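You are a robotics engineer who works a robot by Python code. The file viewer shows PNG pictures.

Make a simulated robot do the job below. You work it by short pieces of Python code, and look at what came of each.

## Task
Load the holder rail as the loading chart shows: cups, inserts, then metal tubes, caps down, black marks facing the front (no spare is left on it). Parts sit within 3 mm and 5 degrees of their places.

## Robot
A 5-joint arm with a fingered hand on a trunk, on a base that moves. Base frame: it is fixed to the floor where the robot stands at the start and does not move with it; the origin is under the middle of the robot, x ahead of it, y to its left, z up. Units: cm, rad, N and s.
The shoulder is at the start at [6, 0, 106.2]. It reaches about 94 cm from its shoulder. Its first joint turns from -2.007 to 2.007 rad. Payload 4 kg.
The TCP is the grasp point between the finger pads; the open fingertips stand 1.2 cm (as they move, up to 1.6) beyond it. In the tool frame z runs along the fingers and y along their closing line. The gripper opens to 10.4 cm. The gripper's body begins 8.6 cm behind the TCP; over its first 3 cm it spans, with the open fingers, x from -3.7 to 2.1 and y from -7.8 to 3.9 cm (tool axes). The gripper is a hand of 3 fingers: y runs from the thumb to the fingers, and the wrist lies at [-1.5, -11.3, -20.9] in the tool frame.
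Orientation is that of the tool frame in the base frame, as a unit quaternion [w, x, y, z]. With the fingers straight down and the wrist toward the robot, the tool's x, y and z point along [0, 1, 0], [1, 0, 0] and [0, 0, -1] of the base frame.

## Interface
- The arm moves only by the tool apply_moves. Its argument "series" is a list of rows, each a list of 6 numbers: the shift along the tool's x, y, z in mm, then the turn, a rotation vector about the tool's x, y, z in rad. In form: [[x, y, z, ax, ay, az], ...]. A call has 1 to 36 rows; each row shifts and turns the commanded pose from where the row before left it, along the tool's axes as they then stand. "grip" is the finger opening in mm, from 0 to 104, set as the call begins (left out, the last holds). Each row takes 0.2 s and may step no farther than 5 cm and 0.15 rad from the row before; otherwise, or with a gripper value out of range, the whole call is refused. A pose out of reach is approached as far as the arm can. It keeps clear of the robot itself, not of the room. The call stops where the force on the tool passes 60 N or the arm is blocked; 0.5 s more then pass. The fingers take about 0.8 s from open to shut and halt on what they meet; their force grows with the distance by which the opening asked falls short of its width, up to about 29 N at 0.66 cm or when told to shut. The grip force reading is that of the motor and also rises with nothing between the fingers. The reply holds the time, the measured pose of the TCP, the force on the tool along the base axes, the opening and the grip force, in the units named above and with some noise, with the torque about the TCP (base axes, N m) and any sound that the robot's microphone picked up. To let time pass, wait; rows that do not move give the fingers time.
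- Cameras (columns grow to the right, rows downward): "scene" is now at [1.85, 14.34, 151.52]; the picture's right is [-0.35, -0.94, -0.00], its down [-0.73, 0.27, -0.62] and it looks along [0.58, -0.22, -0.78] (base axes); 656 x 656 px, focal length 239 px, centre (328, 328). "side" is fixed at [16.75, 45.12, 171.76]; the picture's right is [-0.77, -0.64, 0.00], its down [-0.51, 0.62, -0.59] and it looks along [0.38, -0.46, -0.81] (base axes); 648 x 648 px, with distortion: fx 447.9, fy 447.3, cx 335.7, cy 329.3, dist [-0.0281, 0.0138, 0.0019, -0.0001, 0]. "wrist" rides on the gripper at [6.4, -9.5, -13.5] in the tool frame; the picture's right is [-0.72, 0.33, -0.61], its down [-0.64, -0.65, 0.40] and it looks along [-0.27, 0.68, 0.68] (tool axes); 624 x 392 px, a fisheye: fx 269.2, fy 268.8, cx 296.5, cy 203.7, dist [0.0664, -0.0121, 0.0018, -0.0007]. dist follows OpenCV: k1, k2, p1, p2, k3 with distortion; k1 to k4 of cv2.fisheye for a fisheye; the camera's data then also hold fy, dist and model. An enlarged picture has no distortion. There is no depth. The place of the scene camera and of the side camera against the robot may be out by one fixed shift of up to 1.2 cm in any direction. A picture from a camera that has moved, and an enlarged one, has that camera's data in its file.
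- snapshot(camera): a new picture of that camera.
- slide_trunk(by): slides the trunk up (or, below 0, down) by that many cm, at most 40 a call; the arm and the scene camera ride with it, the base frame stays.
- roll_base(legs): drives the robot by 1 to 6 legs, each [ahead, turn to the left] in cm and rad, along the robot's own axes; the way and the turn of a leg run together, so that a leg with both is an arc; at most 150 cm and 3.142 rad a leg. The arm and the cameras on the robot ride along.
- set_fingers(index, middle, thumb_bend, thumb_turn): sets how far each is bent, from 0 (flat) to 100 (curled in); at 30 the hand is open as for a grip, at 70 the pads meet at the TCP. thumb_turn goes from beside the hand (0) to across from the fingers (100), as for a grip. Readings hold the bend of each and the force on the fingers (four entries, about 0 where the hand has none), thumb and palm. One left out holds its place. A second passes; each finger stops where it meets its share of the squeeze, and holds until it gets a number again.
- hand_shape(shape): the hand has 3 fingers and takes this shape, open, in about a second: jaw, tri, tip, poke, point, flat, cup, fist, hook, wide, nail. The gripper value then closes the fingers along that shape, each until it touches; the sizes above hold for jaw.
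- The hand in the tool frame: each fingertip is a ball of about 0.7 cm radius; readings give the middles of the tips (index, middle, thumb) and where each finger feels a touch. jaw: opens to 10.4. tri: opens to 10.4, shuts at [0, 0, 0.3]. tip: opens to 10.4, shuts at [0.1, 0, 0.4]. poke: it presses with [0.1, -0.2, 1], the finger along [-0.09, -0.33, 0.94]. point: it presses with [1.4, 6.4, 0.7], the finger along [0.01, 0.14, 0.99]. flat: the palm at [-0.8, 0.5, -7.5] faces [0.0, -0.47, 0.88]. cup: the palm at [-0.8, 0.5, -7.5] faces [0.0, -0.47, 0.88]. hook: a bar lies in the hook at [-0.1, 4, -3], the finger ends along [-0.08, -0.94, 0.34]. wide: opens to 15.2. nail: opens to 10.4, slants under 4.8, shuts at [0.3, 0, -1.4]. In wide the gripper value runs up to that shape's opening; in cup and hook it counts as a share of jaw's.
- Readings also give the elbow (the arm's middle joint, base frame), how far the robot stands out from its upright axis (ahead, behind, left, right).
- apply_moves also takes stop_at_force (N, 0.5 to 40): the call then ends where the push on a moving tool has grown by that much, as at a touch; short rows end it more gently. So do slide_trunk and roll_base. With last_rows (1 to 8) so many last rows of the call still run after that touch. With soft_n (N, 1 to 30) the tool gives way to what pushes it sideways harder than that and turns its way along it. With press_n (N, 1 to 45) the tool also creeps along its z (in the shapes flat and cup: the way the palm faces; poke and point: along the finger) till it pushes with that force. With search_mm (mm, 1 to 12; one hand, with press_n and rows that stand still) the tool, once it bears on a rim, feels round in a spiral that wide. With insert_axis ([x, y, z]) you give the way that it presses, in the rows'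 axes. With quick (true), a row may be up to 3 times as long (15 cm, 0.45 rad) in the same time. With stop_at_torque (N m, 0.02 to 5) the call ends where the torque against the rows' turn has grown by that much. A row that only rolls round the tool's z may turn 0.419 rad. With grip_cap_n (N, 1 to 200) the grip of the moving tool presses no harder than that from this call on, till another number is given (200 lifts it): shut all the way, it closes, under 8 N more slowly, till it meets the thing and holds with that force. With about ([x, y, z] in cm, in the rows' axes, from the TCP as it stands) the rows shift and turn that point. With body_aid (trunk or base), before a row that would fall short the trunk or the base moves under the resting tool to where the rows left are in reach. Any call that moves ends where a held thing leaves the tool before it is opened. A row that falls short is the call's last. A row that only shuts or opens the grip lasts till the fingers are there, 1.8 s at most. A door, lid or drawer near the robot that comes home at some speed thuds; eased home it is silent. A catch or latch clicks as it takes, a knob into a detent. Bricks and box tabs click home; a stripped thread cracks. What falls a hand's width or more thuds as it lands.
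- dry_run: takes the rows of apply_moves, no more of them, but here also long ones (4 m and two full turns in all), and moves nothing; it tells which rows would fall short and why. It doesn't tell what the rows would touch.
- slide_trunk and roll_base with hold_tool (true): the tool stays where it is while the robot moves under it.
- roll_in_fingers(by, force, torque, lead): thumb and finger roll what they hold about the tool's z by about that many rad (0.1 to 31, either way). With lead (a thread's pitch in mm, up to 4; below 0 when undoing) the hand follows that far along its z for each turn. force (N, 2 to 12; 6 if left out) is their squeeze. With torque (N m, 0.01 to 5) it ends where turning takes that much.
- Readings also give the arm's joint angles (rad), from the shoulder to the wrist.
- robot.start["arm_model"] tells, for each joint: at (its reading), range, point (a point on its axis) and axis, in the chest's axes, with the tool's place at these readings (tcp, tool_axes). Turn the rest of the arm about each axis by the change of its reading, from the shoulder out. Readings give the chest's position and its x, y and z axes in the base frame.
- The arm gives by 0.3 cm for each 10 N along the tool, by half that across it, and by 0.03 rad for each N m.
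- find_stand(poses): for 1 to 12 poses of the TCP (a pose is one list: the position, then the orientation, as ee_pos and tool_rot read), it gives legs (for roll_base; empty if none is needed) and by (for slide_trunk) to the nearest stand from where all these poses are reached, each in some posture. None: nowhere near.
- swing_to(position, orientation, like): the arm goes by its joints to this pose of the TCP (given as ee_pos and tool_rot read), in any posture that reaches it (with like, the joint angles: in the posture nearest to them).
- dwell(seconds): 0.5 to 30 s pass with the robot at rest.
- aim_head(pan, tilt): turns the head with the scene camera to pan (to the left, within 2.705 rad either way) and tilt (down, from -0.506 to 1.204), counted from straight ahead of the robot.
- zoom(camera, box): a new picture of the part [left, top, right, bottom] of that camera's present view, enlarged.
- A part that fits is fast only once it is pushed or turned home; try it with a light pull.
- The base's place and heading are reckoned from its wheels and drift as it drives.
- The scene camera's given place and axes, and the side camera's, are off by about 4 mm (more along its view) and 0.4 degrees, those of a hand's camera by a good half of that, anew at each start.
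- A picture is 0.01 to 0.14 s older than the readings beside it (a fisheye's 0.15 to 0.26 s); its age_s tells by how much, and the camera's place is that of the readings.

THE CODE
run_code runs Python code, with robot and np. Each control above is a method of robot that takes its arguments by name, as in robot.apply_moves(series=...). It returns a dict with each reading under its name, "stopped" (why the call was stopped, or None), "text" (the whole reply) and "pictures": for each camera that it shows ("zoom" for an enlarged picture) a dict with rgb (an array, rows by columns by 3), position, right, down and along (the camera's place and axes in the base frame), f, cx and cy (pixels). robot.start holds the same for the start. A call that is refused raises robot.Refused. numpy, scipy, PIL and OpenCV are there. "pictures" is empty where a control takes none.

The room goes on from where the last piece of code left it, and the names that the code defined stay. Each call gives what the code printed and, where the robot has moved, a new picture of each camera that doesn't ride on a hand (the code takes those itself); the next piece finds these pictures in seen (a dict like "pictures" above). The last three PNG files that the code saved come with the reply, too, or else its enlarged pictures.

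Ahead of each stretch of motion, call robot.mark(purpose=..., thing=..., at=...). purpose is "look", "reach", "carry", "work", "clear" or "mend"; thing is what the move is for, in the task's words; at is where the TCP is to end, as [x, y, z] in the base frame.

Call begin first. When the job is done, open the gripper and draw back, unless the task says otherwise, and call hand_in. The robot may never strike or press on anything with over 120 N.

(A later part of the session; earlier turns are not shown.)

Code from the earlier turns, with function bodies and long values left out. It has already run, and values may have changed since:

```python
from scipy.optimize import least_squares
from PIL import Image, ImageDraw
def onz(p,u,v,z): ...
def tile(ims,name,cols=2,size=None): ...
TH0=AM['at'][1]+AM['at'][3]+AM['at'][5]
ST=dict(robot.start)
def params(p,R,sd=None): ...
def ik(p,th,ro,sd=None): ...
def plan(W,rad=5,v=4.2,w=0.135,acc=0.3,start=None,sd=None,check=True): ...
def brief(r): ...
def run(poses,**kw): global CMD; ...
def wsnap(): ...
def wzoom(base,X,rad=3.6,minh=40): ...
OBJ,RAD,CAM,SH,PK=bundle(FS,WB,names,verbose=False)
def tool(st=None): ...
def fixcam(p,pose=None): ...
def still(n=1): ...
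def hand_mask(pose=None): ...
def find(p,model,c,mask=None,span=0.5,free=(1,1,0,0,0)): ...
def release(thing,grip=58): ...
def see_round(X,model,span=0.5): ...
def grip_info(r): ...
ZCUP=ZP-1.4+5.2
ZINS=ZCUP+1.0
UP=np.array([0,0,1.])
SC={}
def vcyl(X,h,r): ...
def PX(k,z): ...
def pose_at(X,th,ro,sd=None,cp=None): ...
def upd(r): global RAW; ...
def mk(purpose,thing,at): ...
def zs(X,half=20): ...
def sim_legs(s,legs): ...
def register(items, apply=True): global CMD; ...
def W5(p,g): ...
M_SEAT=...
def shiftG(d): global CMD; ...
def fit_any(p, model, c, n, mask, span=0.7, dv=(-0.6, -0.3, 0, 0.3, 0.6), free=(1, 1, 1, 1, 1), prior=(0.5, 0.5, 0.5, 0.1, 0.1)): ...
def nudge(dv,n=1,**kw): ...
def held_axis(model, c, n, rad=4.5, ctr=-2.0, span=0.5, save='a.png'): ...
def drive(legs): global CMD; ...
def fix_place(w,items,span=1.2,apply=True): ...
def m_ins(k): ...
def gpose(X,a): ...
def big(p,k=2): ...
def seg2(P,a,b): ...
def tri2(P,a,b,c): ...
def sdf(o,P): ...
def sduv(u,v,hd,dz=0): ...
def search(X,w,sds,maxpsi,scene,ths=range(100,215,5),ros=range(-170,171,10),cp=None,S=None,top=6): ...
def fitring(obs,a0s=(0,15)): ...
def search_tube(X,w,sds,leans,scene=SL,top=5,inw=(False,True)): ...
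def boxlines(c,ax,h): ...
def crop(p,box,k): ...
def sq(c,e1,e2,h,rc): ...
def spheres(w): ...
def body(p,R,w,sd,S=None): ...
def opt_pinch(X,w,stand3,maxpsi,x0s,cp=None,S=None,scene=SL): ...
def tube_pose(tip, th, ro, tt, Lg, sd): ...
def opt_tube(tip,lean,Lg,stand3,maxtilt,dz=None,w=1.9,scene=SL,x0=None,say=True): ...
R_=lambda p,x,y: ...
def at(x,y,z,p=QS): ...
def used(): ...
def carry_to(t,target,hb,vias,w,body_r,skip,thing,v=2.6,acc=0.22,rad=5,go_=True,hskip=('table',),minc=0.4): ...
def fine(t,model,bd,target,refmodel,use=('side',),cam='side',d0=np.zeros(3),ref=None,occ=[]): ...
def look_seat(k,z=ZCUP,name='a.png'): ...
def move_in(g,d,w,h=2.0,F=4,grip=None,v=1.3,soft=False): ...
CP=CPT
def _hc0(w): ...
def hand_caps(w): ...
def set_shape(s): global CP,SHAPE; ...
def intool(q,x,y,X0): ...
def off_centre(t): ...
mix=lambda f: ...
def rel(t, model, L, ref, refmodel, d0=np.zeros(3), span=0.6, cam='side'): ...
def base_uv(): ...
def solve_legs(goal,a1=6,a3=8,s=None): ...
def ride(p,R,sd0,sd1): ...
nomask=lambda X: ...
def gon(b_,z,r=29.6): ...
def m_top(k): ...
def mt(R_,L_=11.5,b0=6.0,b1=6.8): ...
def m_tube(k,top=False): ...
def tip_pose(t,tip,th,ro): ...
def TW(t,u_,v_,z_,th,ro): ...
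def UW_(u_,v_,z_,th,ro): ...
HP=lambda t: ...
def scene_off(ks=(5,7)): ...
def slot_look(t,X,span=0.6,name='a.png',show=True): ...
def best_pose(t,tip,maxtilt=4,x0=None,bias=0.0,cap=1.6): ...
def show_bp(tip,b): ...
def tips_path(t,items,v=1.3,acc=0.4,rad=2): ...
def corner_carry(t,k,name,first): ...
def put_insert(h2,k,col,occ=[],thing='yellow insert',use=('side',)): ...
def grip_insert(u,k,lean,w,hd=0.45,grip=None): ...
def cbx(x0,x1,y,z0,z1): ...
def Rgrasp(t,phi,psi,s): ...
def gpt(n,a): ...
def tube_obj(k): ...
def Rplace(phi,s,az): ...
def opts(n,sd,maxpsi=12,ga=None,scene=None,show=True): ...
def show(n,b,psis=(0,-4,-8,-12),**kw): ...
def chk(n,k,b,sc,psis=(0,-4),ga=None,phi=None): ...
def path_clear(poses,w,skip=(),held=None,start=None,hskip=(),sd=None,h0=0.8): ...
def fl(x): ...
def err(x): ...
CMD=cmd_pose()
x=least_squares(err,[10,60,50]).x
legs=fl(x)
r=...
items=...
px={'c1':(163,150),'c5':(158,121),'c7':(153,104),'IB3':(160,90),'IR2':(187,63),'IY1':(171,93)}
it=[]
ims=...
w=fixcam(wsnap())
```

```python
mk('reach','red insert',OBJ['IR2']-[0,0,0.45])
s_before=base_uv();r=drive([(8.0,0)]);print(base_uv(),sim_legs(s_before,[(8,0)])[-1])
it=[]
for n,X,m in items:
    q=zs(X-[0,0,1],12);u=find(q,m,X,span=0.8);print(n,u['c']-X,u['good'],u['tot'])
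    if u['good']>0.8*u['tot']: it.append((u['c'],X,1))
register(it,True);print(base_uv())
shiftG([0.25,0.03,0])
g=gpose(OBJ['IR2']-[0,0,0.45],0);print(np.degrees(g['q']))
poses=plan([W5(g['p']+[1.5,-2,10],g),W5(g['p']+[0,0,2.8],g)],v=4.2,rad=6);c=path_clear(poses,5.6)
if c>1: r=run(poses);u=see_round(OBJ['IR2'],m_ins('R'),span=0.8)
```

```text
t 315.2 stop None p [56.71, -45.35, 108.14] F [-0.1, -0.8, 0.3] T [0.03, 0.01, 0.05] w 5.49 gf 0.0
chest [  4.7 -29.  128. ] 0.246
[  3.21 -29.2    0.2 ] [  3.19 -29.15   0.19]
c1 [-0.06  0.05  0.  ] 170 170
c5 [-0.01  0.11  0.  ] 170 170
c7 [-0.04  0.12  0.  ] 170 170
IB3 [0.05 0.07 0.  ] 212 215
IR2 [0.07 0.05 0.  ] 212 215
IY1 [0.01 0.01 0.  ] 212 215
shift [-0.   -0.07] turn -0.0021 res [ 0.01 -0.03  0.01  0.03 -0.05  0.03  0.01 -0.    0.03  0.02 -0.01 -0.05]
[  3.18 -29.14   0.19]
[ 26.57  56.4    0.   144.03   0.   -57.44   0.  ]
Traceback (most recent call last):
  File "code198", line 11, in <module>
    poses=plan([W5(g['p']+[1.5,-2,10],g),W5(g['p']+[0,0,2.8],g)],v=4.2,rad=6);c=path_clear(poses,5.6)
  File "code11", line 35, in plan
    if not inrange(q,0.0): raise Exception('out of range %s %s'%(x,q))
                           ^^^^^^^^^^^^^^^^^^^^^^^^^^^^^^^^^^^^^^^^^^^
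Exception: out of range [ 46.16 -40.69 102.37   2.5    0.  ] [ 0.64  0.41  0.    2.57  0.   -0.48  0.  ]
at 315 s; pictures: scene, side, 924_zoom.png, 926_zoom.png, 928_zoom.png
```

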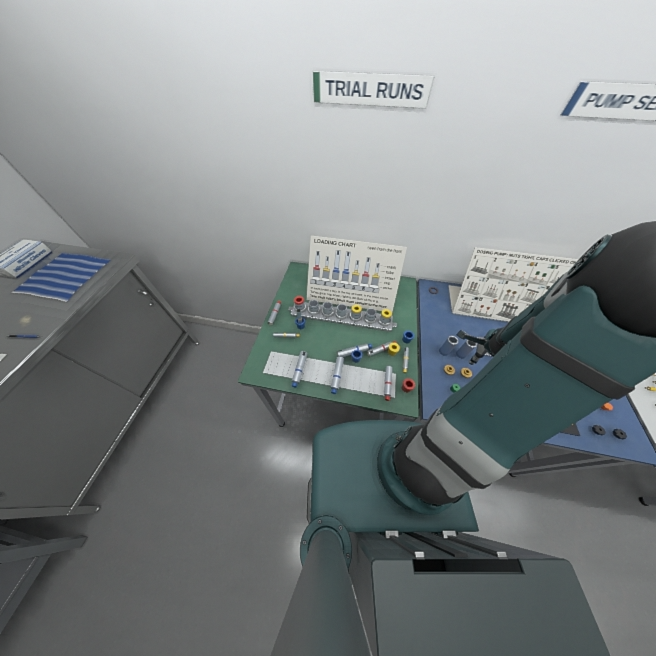

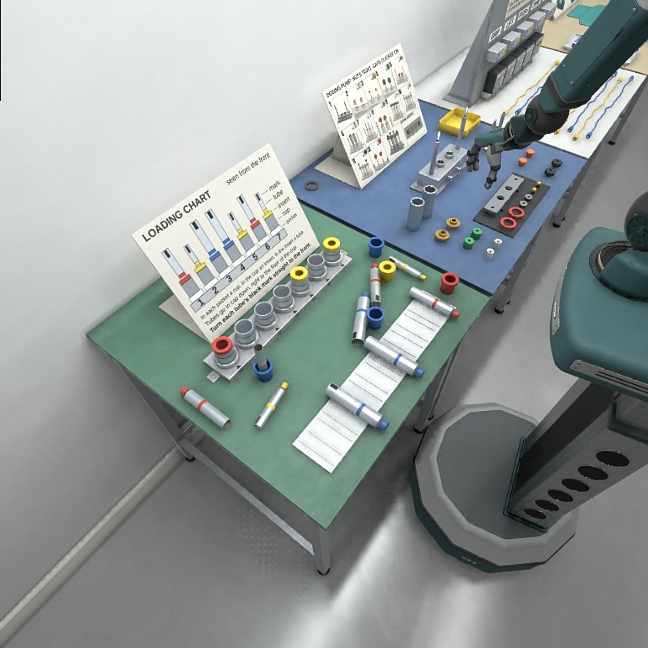

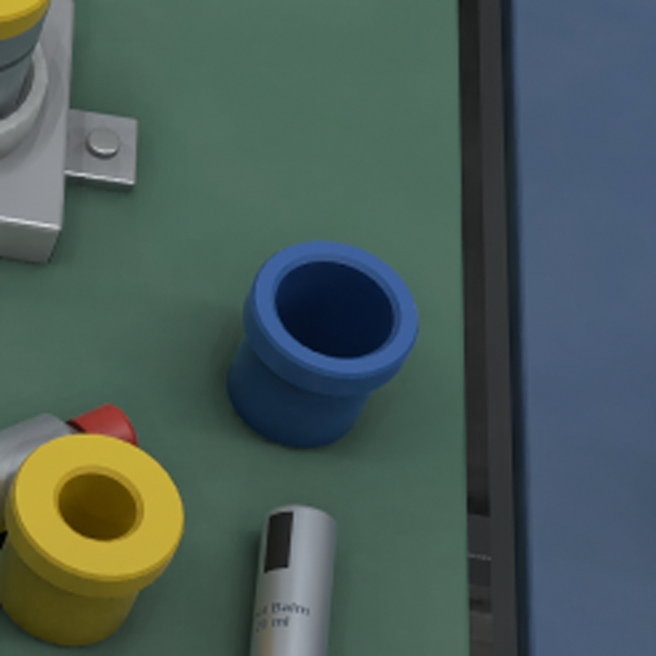

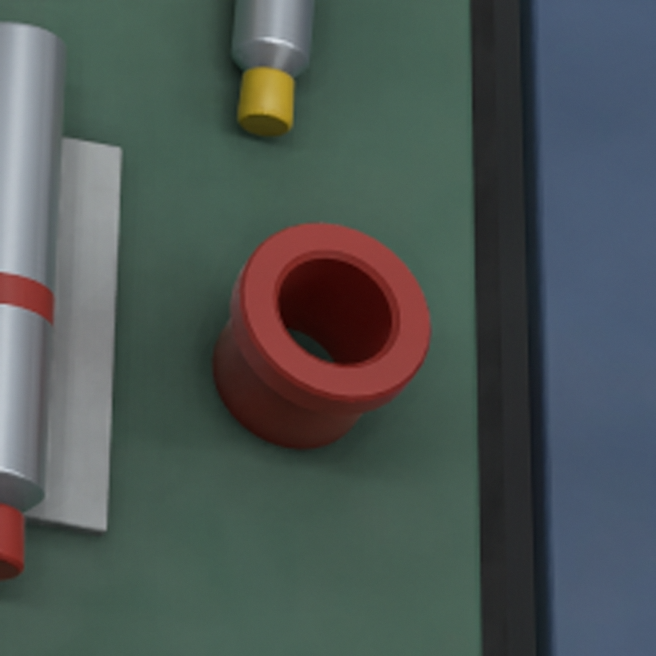

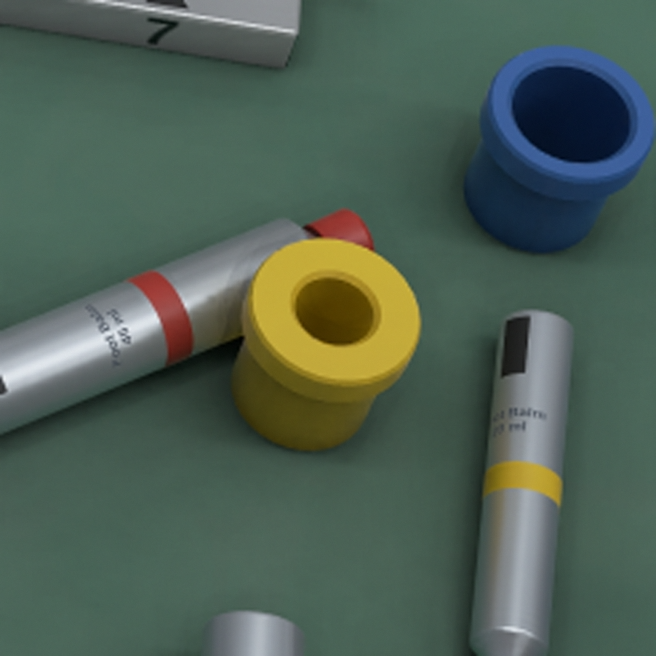

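```python
def Wp(X,dth,ro=0.0):
    p,R=pose_at(X,TH0+np.radians(dth),ro);return [*p,TH0+np.radians(dth),ro]
X=OBJ['IR2']-[0,0,0.45]
for dz,dth in((0,0),(1.5,0),(2.5,0),(2.5,3),(2.8,5),(10,14)):
    W=Wp(X+[0,0,dz],dth);print(dz,dth,np.degrees(ik(W[:3],W[3],W[4])).round(1))
poses=plan([Wp(X+[3,-3,10],12),Wp(X+[0,0,2.6],3)],v=4.2,rad=6);c=path_clear(poses,5.6)
print(max(np.degrees(ik(p,*params(p,R)[:2])[3]) for p,R in poses))
if c>1: r=run(poses);u=see_round(OBJ['IR2'],m_ins('R'),span=0.8)
```

```text
0 0 [ 26.6  56.4   0.  144.    0.  -57.4   0. ]
1.5 0 [ 26.6  53.1   0.  145.8   0.  -55.9   0. ]
2.5 0 [ 26.6  50.8   0.  146.9   0.  -54.7   0. ]
2.5 3 [ 26.6  49.    0.  145.8   0.  -48.9   0. ]
2.8 5 [ 26.6  47.3   0.  145.3   0.  -44.7   0. ]
10 14 [ 26.6  28.3   0.  145.5   0.  -16.8   0. ]
9 rows; clearance [('IR2', (1.66, (0.6, 3.5, 0.4), '26/26')), ('Y3', (4.49, (0.6, 3.5, 0.4), '26/26')), ('blue table', (5.13, (-1.1, 3.5, 0.4), '26/26')), ('table', (5.63, (0.6, 3.5, 0.4), '26/26')), ('pipes', (9.85, (-1.3, 4.4, -1.2), '11/26')), ('pipes2', (12.87, (-1.3, 4.4, -1.2), '7/26'))]
145.94681968739664
t 317.4 stop None p [50.2, -30.49, 91.08] F [-0.2, 0.3, 0.5] T [-0.02, 0.03, -0.01] w 5.49 gf 0.1
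seen [ 42.94 -33.12  88.22] thought [ 43.11 -33.34  88.3 ] 172 215
at 317 s; pictures: scene, side, a.png
```

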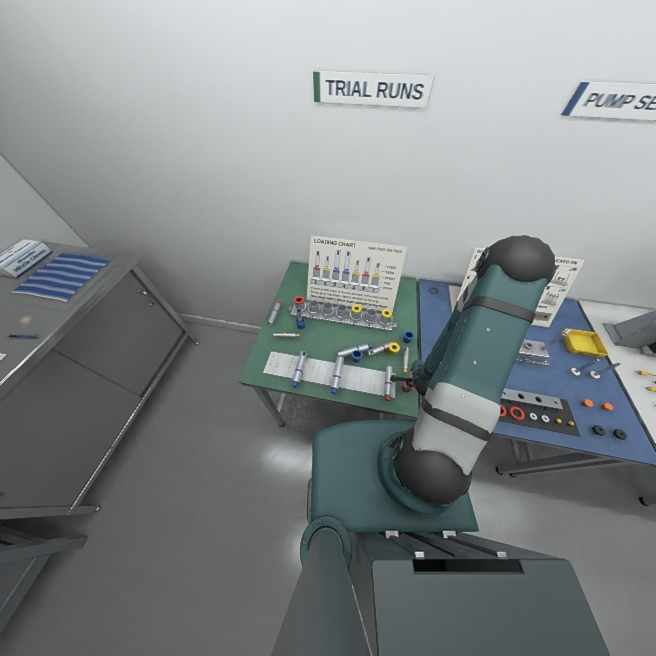

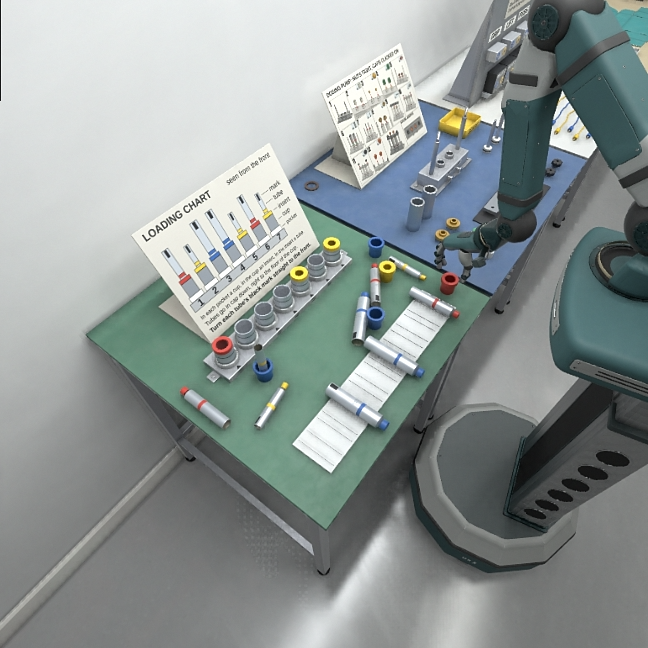

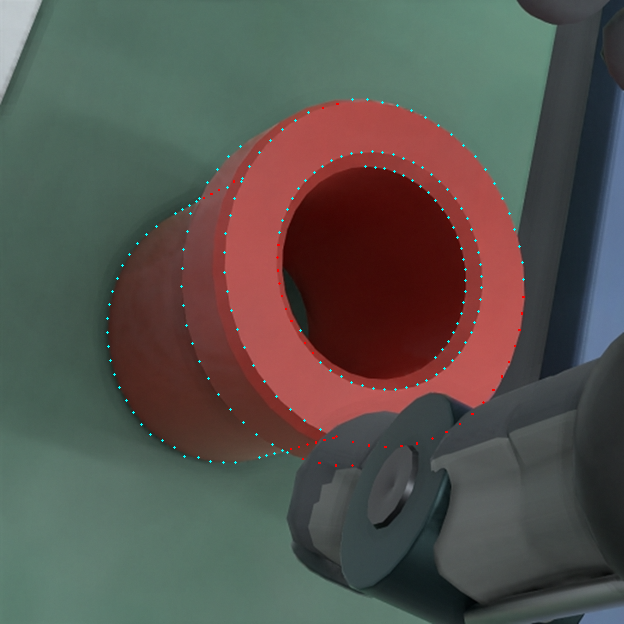

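```python
def grip_insert(u,k,lean,w,hd=0.45,grip=None,h=2.0):
    g=gpose(u['c']-[0,0,hd],lean);move_in(g,UP,w,h=h,grip=grip)
    w_=fixcam(wsnap());q=fixcam(wzoom(w_,u['c']-[0,0,2],4.2));f_=fit_any(q,m_ins(k),u['c'],UP,hand_mask(),span=0.5,dv=(-0.3,0,0.3),free=(1,1,1,0,0))
    P,R=tool();e=f_['c']-[0,0,hd]-(P+R@CP);print('to go (tool)',R.T@e,f_['good'])
    if abs(e[2])>0.17 or np.hypot(*e[:2])>0.2:
        r=nudge(0.75*e,1,grip=0,grip_cap_n=7)
        if r['finger forces'][4]<4: r=upd(robot.dwell(seconds=0.7));brief(r)
        grip_info(r)
    else:
        r=run(still(1),grip=0,grip_cap_n=7);grip_info(r)
        if r['finger forces'][4]<3: r=upd(robot.dwell(seconds=0.6));brief(r);grip_info(r)
    P,R=tool();return held_axis(m_ins(k),R.T@(f_['c']-P),R.T@UP)
t=grip_insert(u,'R',0,5.6,h=1.3)
```

```text
4 rows; clearance [('IR2', (0.36, (-1.1, 3.5, 0.4), '3/4')), ('Y3', (2.68, (0.6, 3.5, 0.4), '4/4')), ('table', (3.14, (0.6, 3.5, 0.4), '4/4')), ('blue table', (3.29, (-1.1, 3.5, 0.4), '4/4'))]
t 319.1 stop None p [50.15, -30.27, 88.17] F [-0.1, 0.0, 0.4] T [-0.01, -0.01, -0.02] w 5.49 gf 0.1
to go (tool) [-0.11 -0.01 -0.08] 129
t 320.6 stop None p [50.13, -30.27, 88.16] F [0.0, 0.2, -0.4] T [0.0, 0.01, 0.0] w 3.69 gf 6.7
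[[0.59, 2.49, 0.36], [-1.17, 2.67, 0.33], [-0.01, -2.72, 0.24]] [3.6, 1.7, 0.0, 0.0, 5.8, 0.1] [[0.41, 1.99, 0.39], [-1.02, 2.09, 0.31], [0.01, -2.11, 0.29]]
axis through [-0.41  0.22  0.38] dir [ 0.    0.01 -1.  ] h -0.56 world [0.01 0.   1.  ] 121 215
at 321 s; pictures: scene, side, a.png
```

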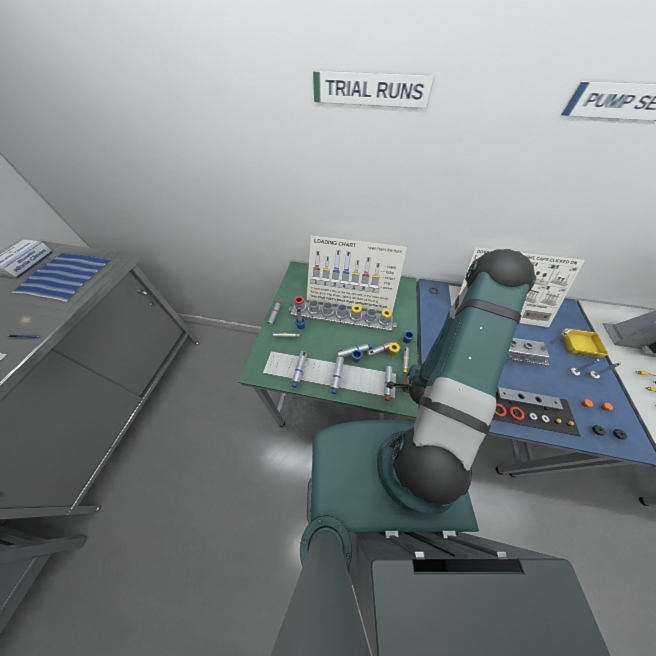

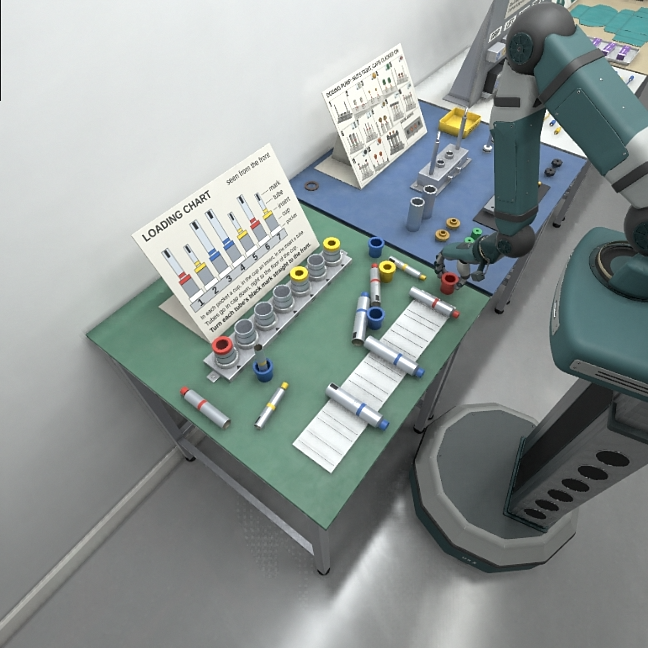

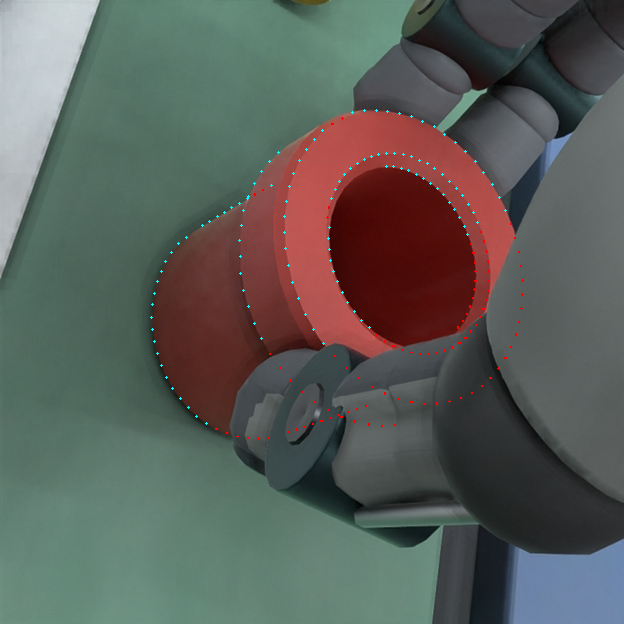

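```python
p0=CMD[0];tg=PX(6,ZCUP+1.0)
r=carry_to(t,tg,-4.4,[p0+[0.5,0,1.6],p0+[5.5,2,6.5],PX(6,97.3)+[-7,-4,0]],4.4,2.2,('IR2',),'red insert',v=3.0)
if r:
    SC.pop('IR2',None)
    h2,h1=fine(t,m_ins('R'),(2.2,-4.4),PX(6,ZCUP),M_SEAT)
```

```text
17 rows; clearance [('held-cup6', (1.0, '39/39')), ('held-cup7', (1.39, '35/39')), ('held-Y3', (2.11, '5/39')), ('held-cup5', (2.2, '39/39')), ('held-mat', (2.33, '2/39')), ('held-blue table', (2.48, '2/39'))]
t 324.4 stop None p [77.09, -9.47, 96.35] F [0.3, 0.2, -0.9] T [0.02, -0.01, -0.01] w 3.58 gf 6.5
[[0.63, 2.36, 0.5], [-1.2, 2.6, 0.43], [-0.01, -2.72, 0.24]] [4.3, 1.9, 0.0, 0.0, 6.4, 0.0] [[0.35, 2.05, 0.35], [-0.94, 2.06, 0.47], [-0.04, -2.27, 0.27]]
  ref [ 71.75 -14.74  90.94] [0.51 0.12 0.11] 129 248
map offset [0.51 0.12 0.11] | in hand [-0.42  0.16 -0.18] axis [-0.    0.02  1.  ] 117 215 err [ 0.35  0.3  -0.99]
crossed offset [0.35 0.12 0.17] miss 0.219 err [ 0.2   0.3  -0.94]
at 324 s; pictures: scene, side, a.png, b.png
```

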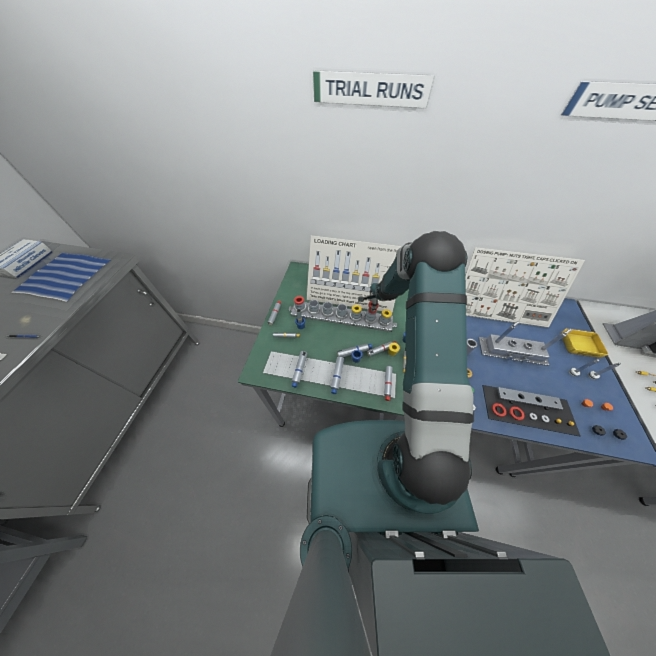

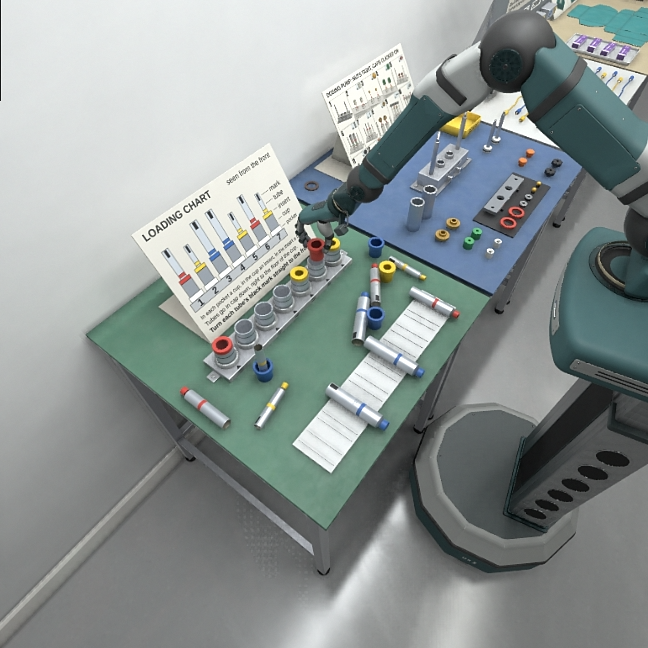

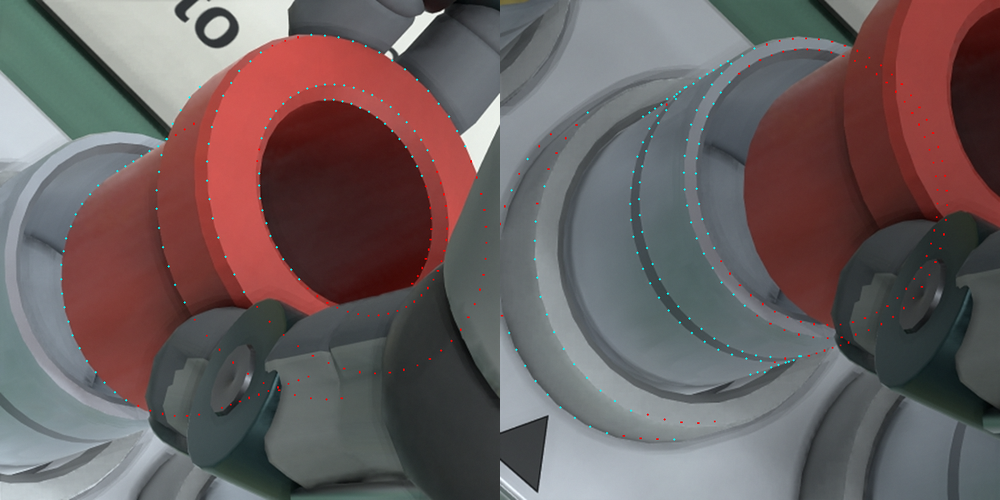

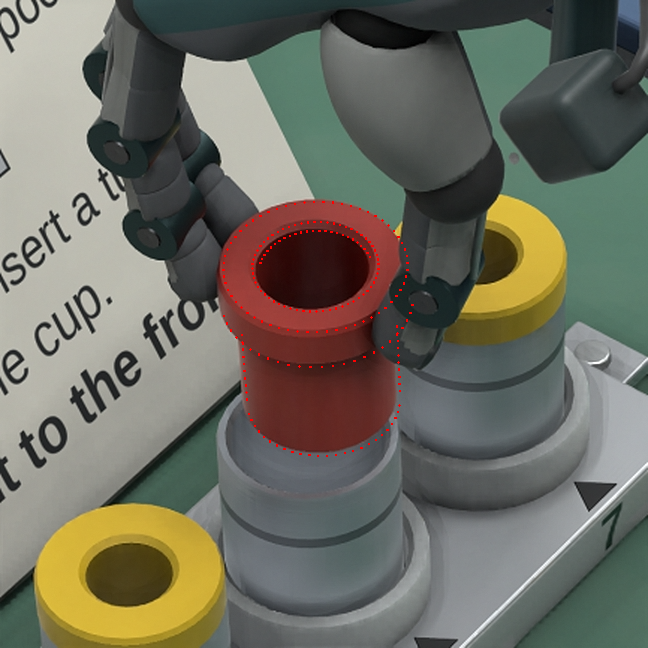

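```python
h2=put_insert(h2,6,'R',thing='red insert')
```

```text
t 325.2 stop None p [77.21, -9.23, 95.92] F [0.2, 0.7, 0.2] T [-0.01, 0.0, -0.03] w 3.58 gf 6.9
  ref [ 71.75 -14.74  90.94] [0.29 0.11 0.14] 105 248
map offset [0.29 0.11 0.14] | in hand [-0.42  0.16 -0.18] axis [-0.01  0.    1.  ] 121 215 err [-0.03 -0.07 -0.43]
crossed offset [0.33 0.07 0.02] miss 0.064 err [ 0.01 -0.11 -0.56]
t 327.6 stop None p [77.26, -9.27, 91.86] F [0.6, 0.4, 1.4] T [0.03, 0.0, -0.02] w 3.57 gf 7.1
went down 4.12 of 3.92
[[0.63, 2.36, 0.5], [-1.2, 2.6, 0.43], [0.05, -2.62, 0.31]] [4.7, 2.1, 0.0, 0.1, 6.3, 0.1] [[0.34, 1.95, 0.37], [-1.06, 1.99, 0.42], [0.11, -2.13, 0.29]]
at 328 s; pictures: scene, side, b.png, a.png
```

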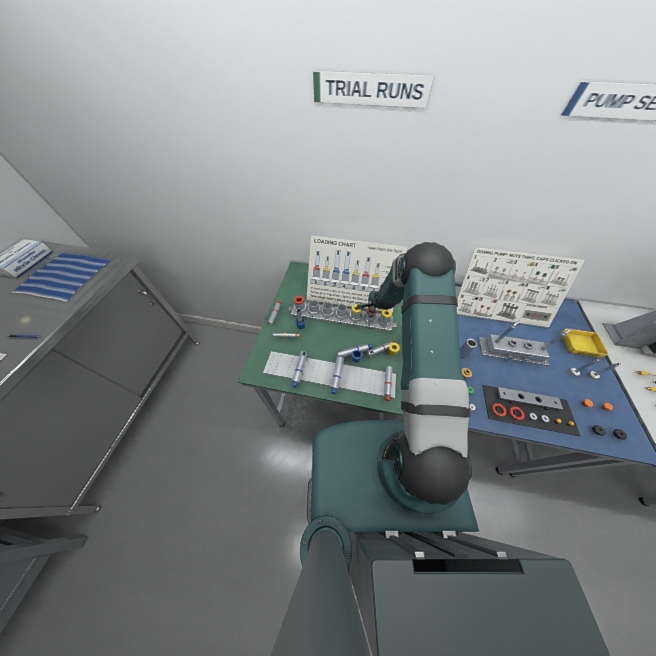

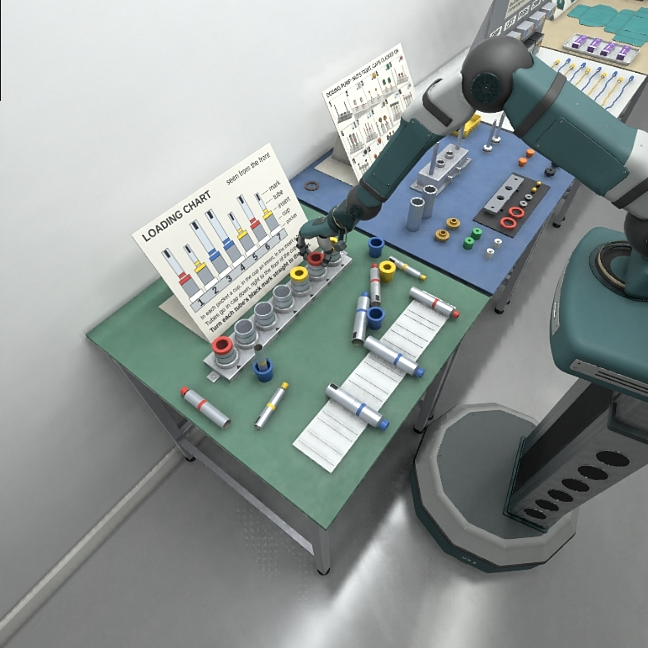

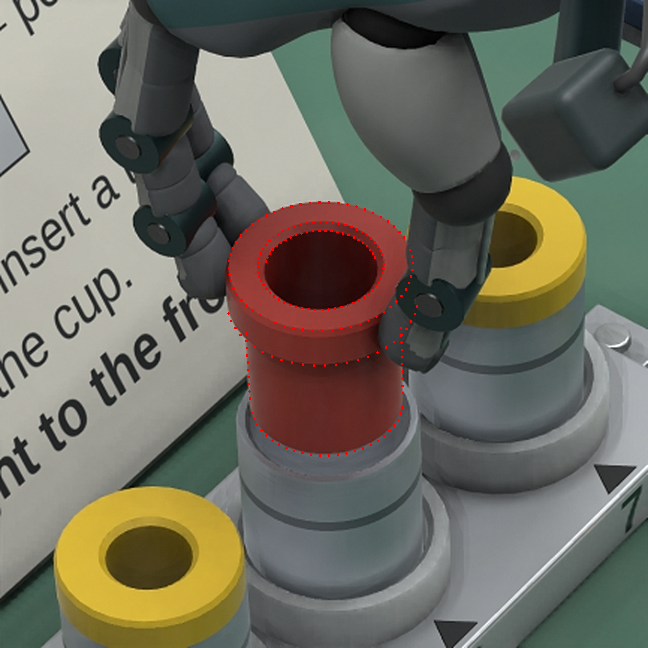

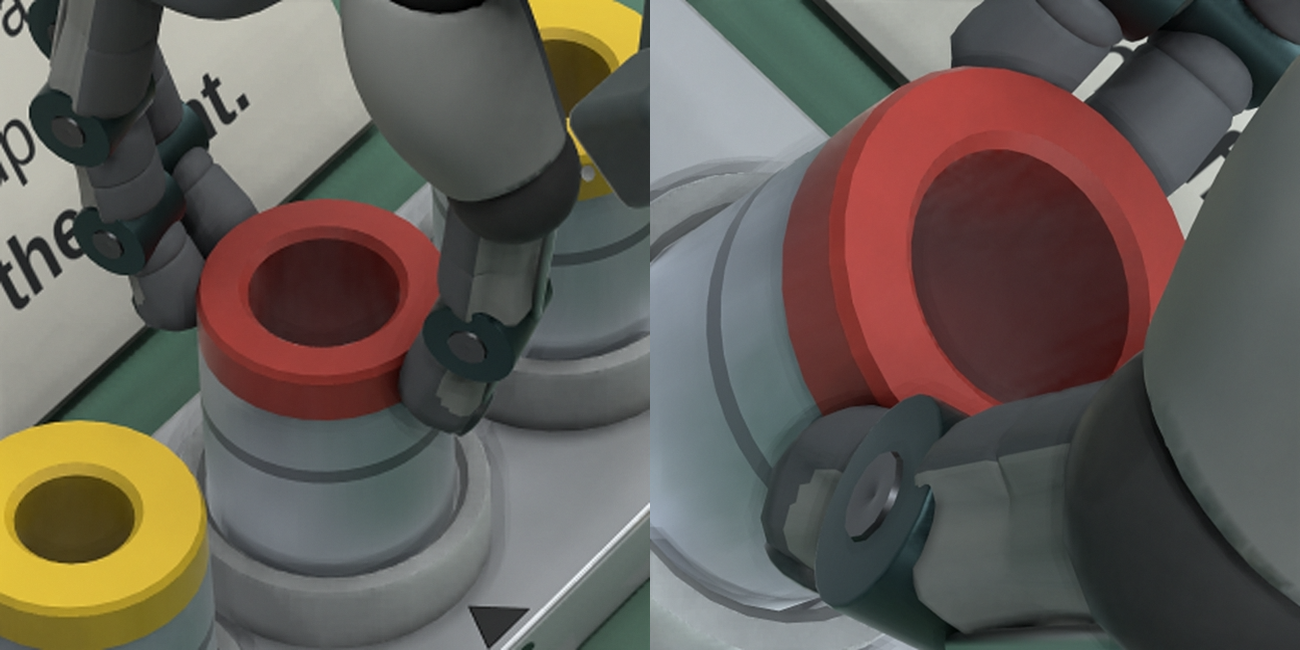

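```python
def to_insert(n,col,thing,lean=0,zv=96.0,w=5.6):
    g=gpose(OBJ[n]-[0,0,0.45],lean);p0=CMD[0];th,ro,_=params(*CMD);mk('reach',thing,g['p'])
    d=g['p']-p0;d[2]=0;top=np.r_[(p0+0.85*d)[:2],zv]
    poses=plan([[*p0[:2],zv+0.6,th,ro],W5(top,g),W5(g['p']+[0,0,2.8],g)],v=4.0,rad=2.6)
    c=path_clear(poses,w)
    if c>0.2:
        r=run(poses,grip=10*w);return see_round(OBJ[n],m_ins(col),span=0.8)
    print('NOT MOVED')
SC['cup6']=vcyl(PX(6,ZINS),6.2,2.2)
r=release('red insert',56)
u=to_insert('IB3','B','blue insert')
```

```text
t 328.6 stop None p [77.29, -9.43, 91.69] F [0.3, 0.2, -0.1] T [0.0, 0.02, -0.01] w 5.59 gf 0.1
10 rows; clearance [('cup6', (0.57, (0.0, -3.5, 0.3), '1/28')), ('IB3', (1.98, (0.6, 3.5, 0.4), '28/28')), ('cup5', (3.19, (0.6, 3.5, 0.4), '1/28')), ('cup7', (3.2, (0.6, 3.5, 0.4), '16/28')), ('IY1', (4.13, (0.0, -3.5, 0.3), '28/28')), ('P6', (4.19, (0.0, -3.5, 0.3), '1/28'))]
t 331.0 stop None p [72.2, -27.52, 91.15] F [-0.4, -0.2, 1.1] T [0.01, -0.01, 0.04] w 5.63 gf 0.0
seen [ 65.5  -32.32  88.05] thought [ 65.46 -32.13  88.3 ] 143 215
at 331 s; pictures: scene, side, a.png
```

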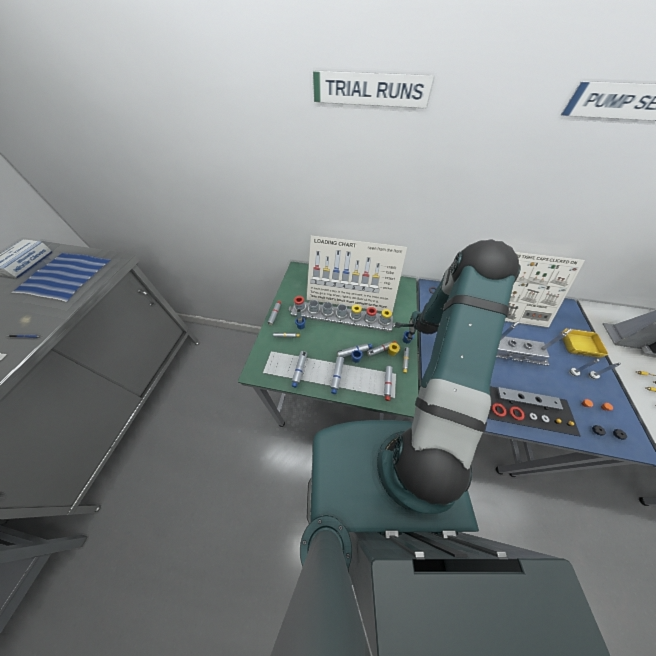

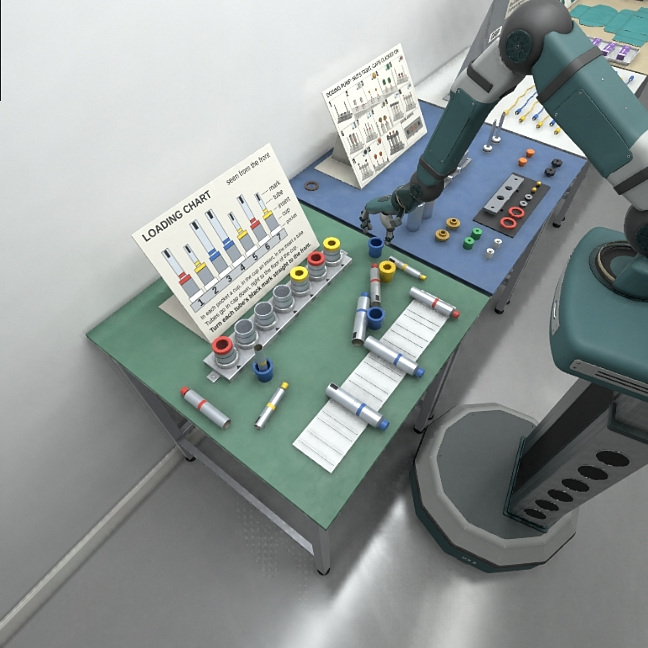

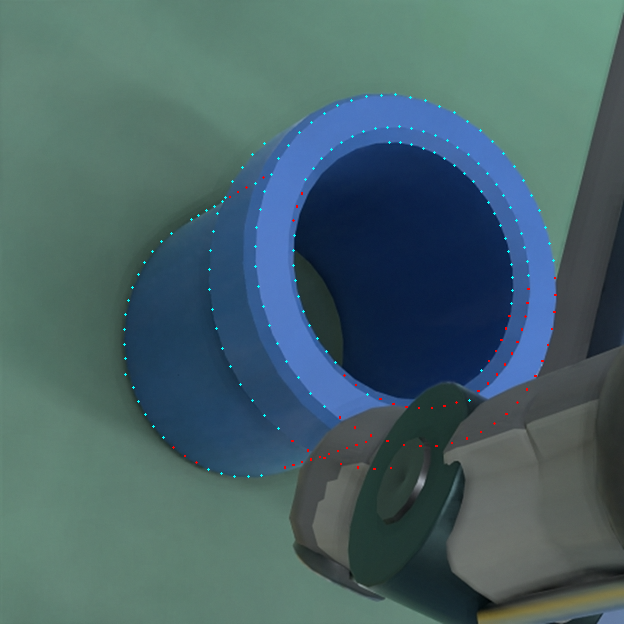

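```python
t=grip_insert(u,'B',0,5.6)
f=ST['finger forces'];ok=f[4]>4 and f[0]>1 and f[1]>0.8 and abs(t['nt'][2])>0.995
print(ok)
if ok:
    p0=CMD[0];tg=PX(4,ZCUP+1.0)
    r=carry_to(t,tg,-4.4,[p0+[0,0,7.5],PX(5,98.0)+[-5.5,-3,0],PX(4,97.6)+[-1.5,-1,0]],4.4,2.2,('IB3',),'blue insert',v=3.0)
    if r:
        SC.pop('IB3',None)
        h2,h1=fine(t,m_ins('B'),(2.2,-4.4),PX(4,ZCUP),M_SEAT)
```

```text
4 rows; clearance [('IB3', (0.58, (0.0, -3.5, 0.3), '3/4')), ('Y3', (1.53, (0.0, -3.5, 0.3), '4/4')), ('table', (2.97, (0.6, 3.5, 0.4), '4/4')), ('IY1', (3.1, (0.0, -4.1, -1.4), '4/4')), ('R2', (4.16, (0.0, -3.5, 0.3), '2/4'))]
t 332.6 stop None p [72.45, -27.77, 88.19] F [-0.2, 0.7, -0.5] T [0.0, 0.0, 0.02] w 5.63 gf 0.0
to go (tool) [ 0.23 -0.04  0.09] 139
t 333.3 stop None p [72.45, -27.61, 88.04] F [-0.6, -0.2, -0.2] T [0.0, -0.01, 0.03] w 4.24 gf 0.0
t 334.0 stop None p [72.46, -27.6, 88.04] F [0.0, -0.1, -0.4] T [0.02, -0.02, 0.03] w 3.69 gf 4.8
[[0.64, 2.59, 0.45], [-1.1, 2.53, 0.41], [0.04, -2.71, 0.29]] [4.2, 1.8, 0.1, 0.1, 6.4, 0.1] [[0.44, 2.09, 0.43], [-0.82, 1.93, 0.41], [0.06, -2.18, 0.31]]
axis through [-0.16  0.1   0.38] dir [ 0.01 -0.01 -1.  ] h -0.76 world [-0.    0.01  1.  ] 125 215
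True
17 rows; clearance [('held-cup4', (1.0, '41/41')), ('held-cup5', (1.38, '38/41')), ('held-cup7', (2.02, '18/41')), ('held-cup6', (2.07, '24/41')), ('Y3', (2.29, (0.0, -2.9, 0.3), '1/41')), ('held-cup3', (2.46, '41/41'))]
t 337.9 stop None p [75.55, 3.24, 95.99] F [-0.5, -0.2, -0.3] T [-0.02, 0.02, -0.02] w 3.59 gf 4.8
[[0.64, 2.59, 0.45], [-1.1, 2.53, 0.41], [-0.11, -2.8, 0.34]] [4.2, 2.2, 0.1, 0.0, 5.4, 0.0] [[0.42, 1.95, 0.45], [-0.81, 1.97, 0.33], [-0.11, -2.16, 0.24]]
  ref [71.09 -1.6  90.94] [ 0.31  0.   -0.07] 127 248
map offset [ 0.31  0.   -0.07] | in hand [-0.22  0.1  -0.43] axis [ 0.01 -0.02  1.  ] 125 215 err [ 0.34  0.11 -1.06]
crossed offset [ 0.46 -0.03 -0.32] miss 0.002 err [ 0.5   0.08 -1.31]
at 338 s; pictures: scene, side, a.png, b.png
```

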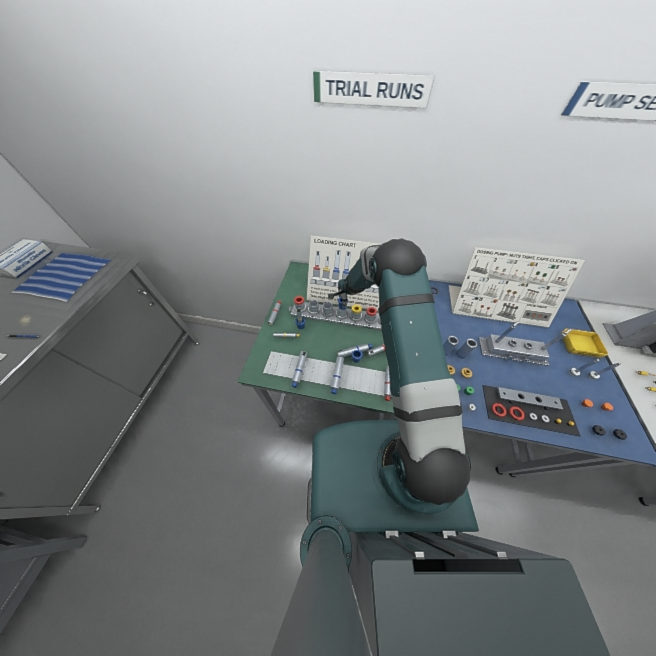

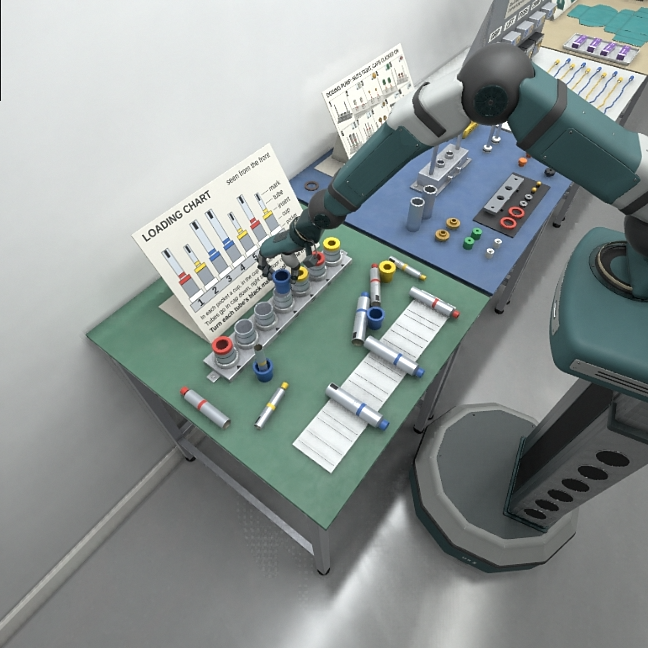

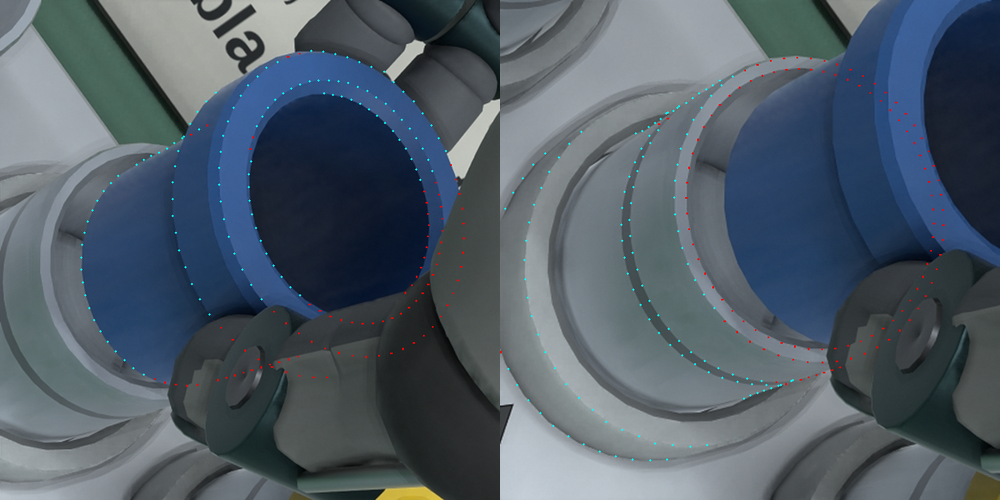

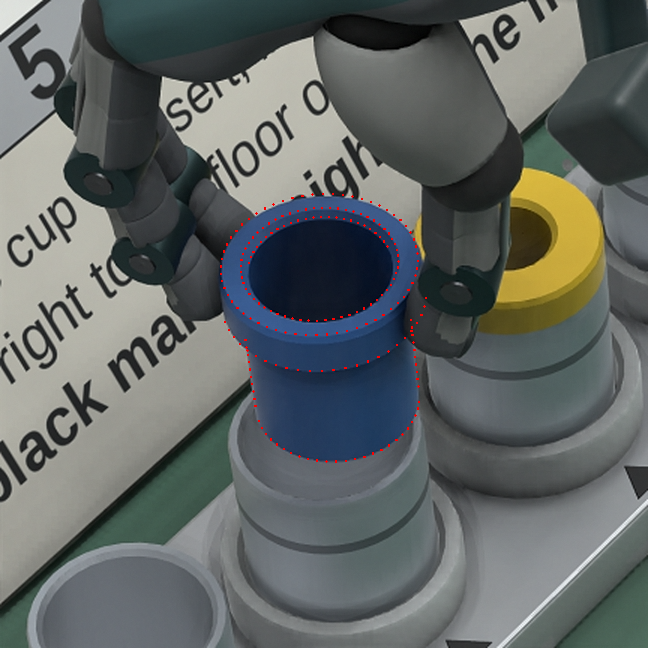

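```python
hh=dict(h2);hh['d']=0.5*(h2['d']+h1['d'])
h2=put_insert(hh,4,'B',thing='blue insert')
```

```text
t 338.8 stop None p [75.66, 3.4, 95.32] F [1.0, -0.6, 0.0] T [-0.05, -0.02, 0.02] w 3.62 gf 5.2
  ref [71.09 -1.6  90.94] [ 0.25 -0.   -0.07] 118 248
map offset [ 0.25 -0.   -0.07] | in hand [-0.17  0.09 -0.42] axis [-0. -0.  1.] 126 215 err [-0.05 -0.08 -0.3 ]
crossed offset [ 0.42 -0.03 -0.3 ] miss 0.042 err [ 0.12 -0.1  -0.53]
t 341.6 stop stopped in row 10: the force on the tool changed by as much as was asked; the commanded pose now lies on the row's line, as far along as the tool got p [75.91, 3.39, 91.37] F [0.6, 0.0, 0.6] T [0.0, -0.01, -0.01] w 3.72 gf 6.0
went down 3.79 of 3.85
[[0.64, 2.59, 0.45], [-1.01, 2.48, 0.45], [0.1, -2.63, 0.31]] [4.5, 2.4, 0.0, 0.1, 6.6, 0.0] [[0.37, 2.1, 0.42], [-0.75, 1.95, 0.46], [0.03, -2.22, 0.28]]
at 342 s; pictures: scene, side, b.png, a.png
```

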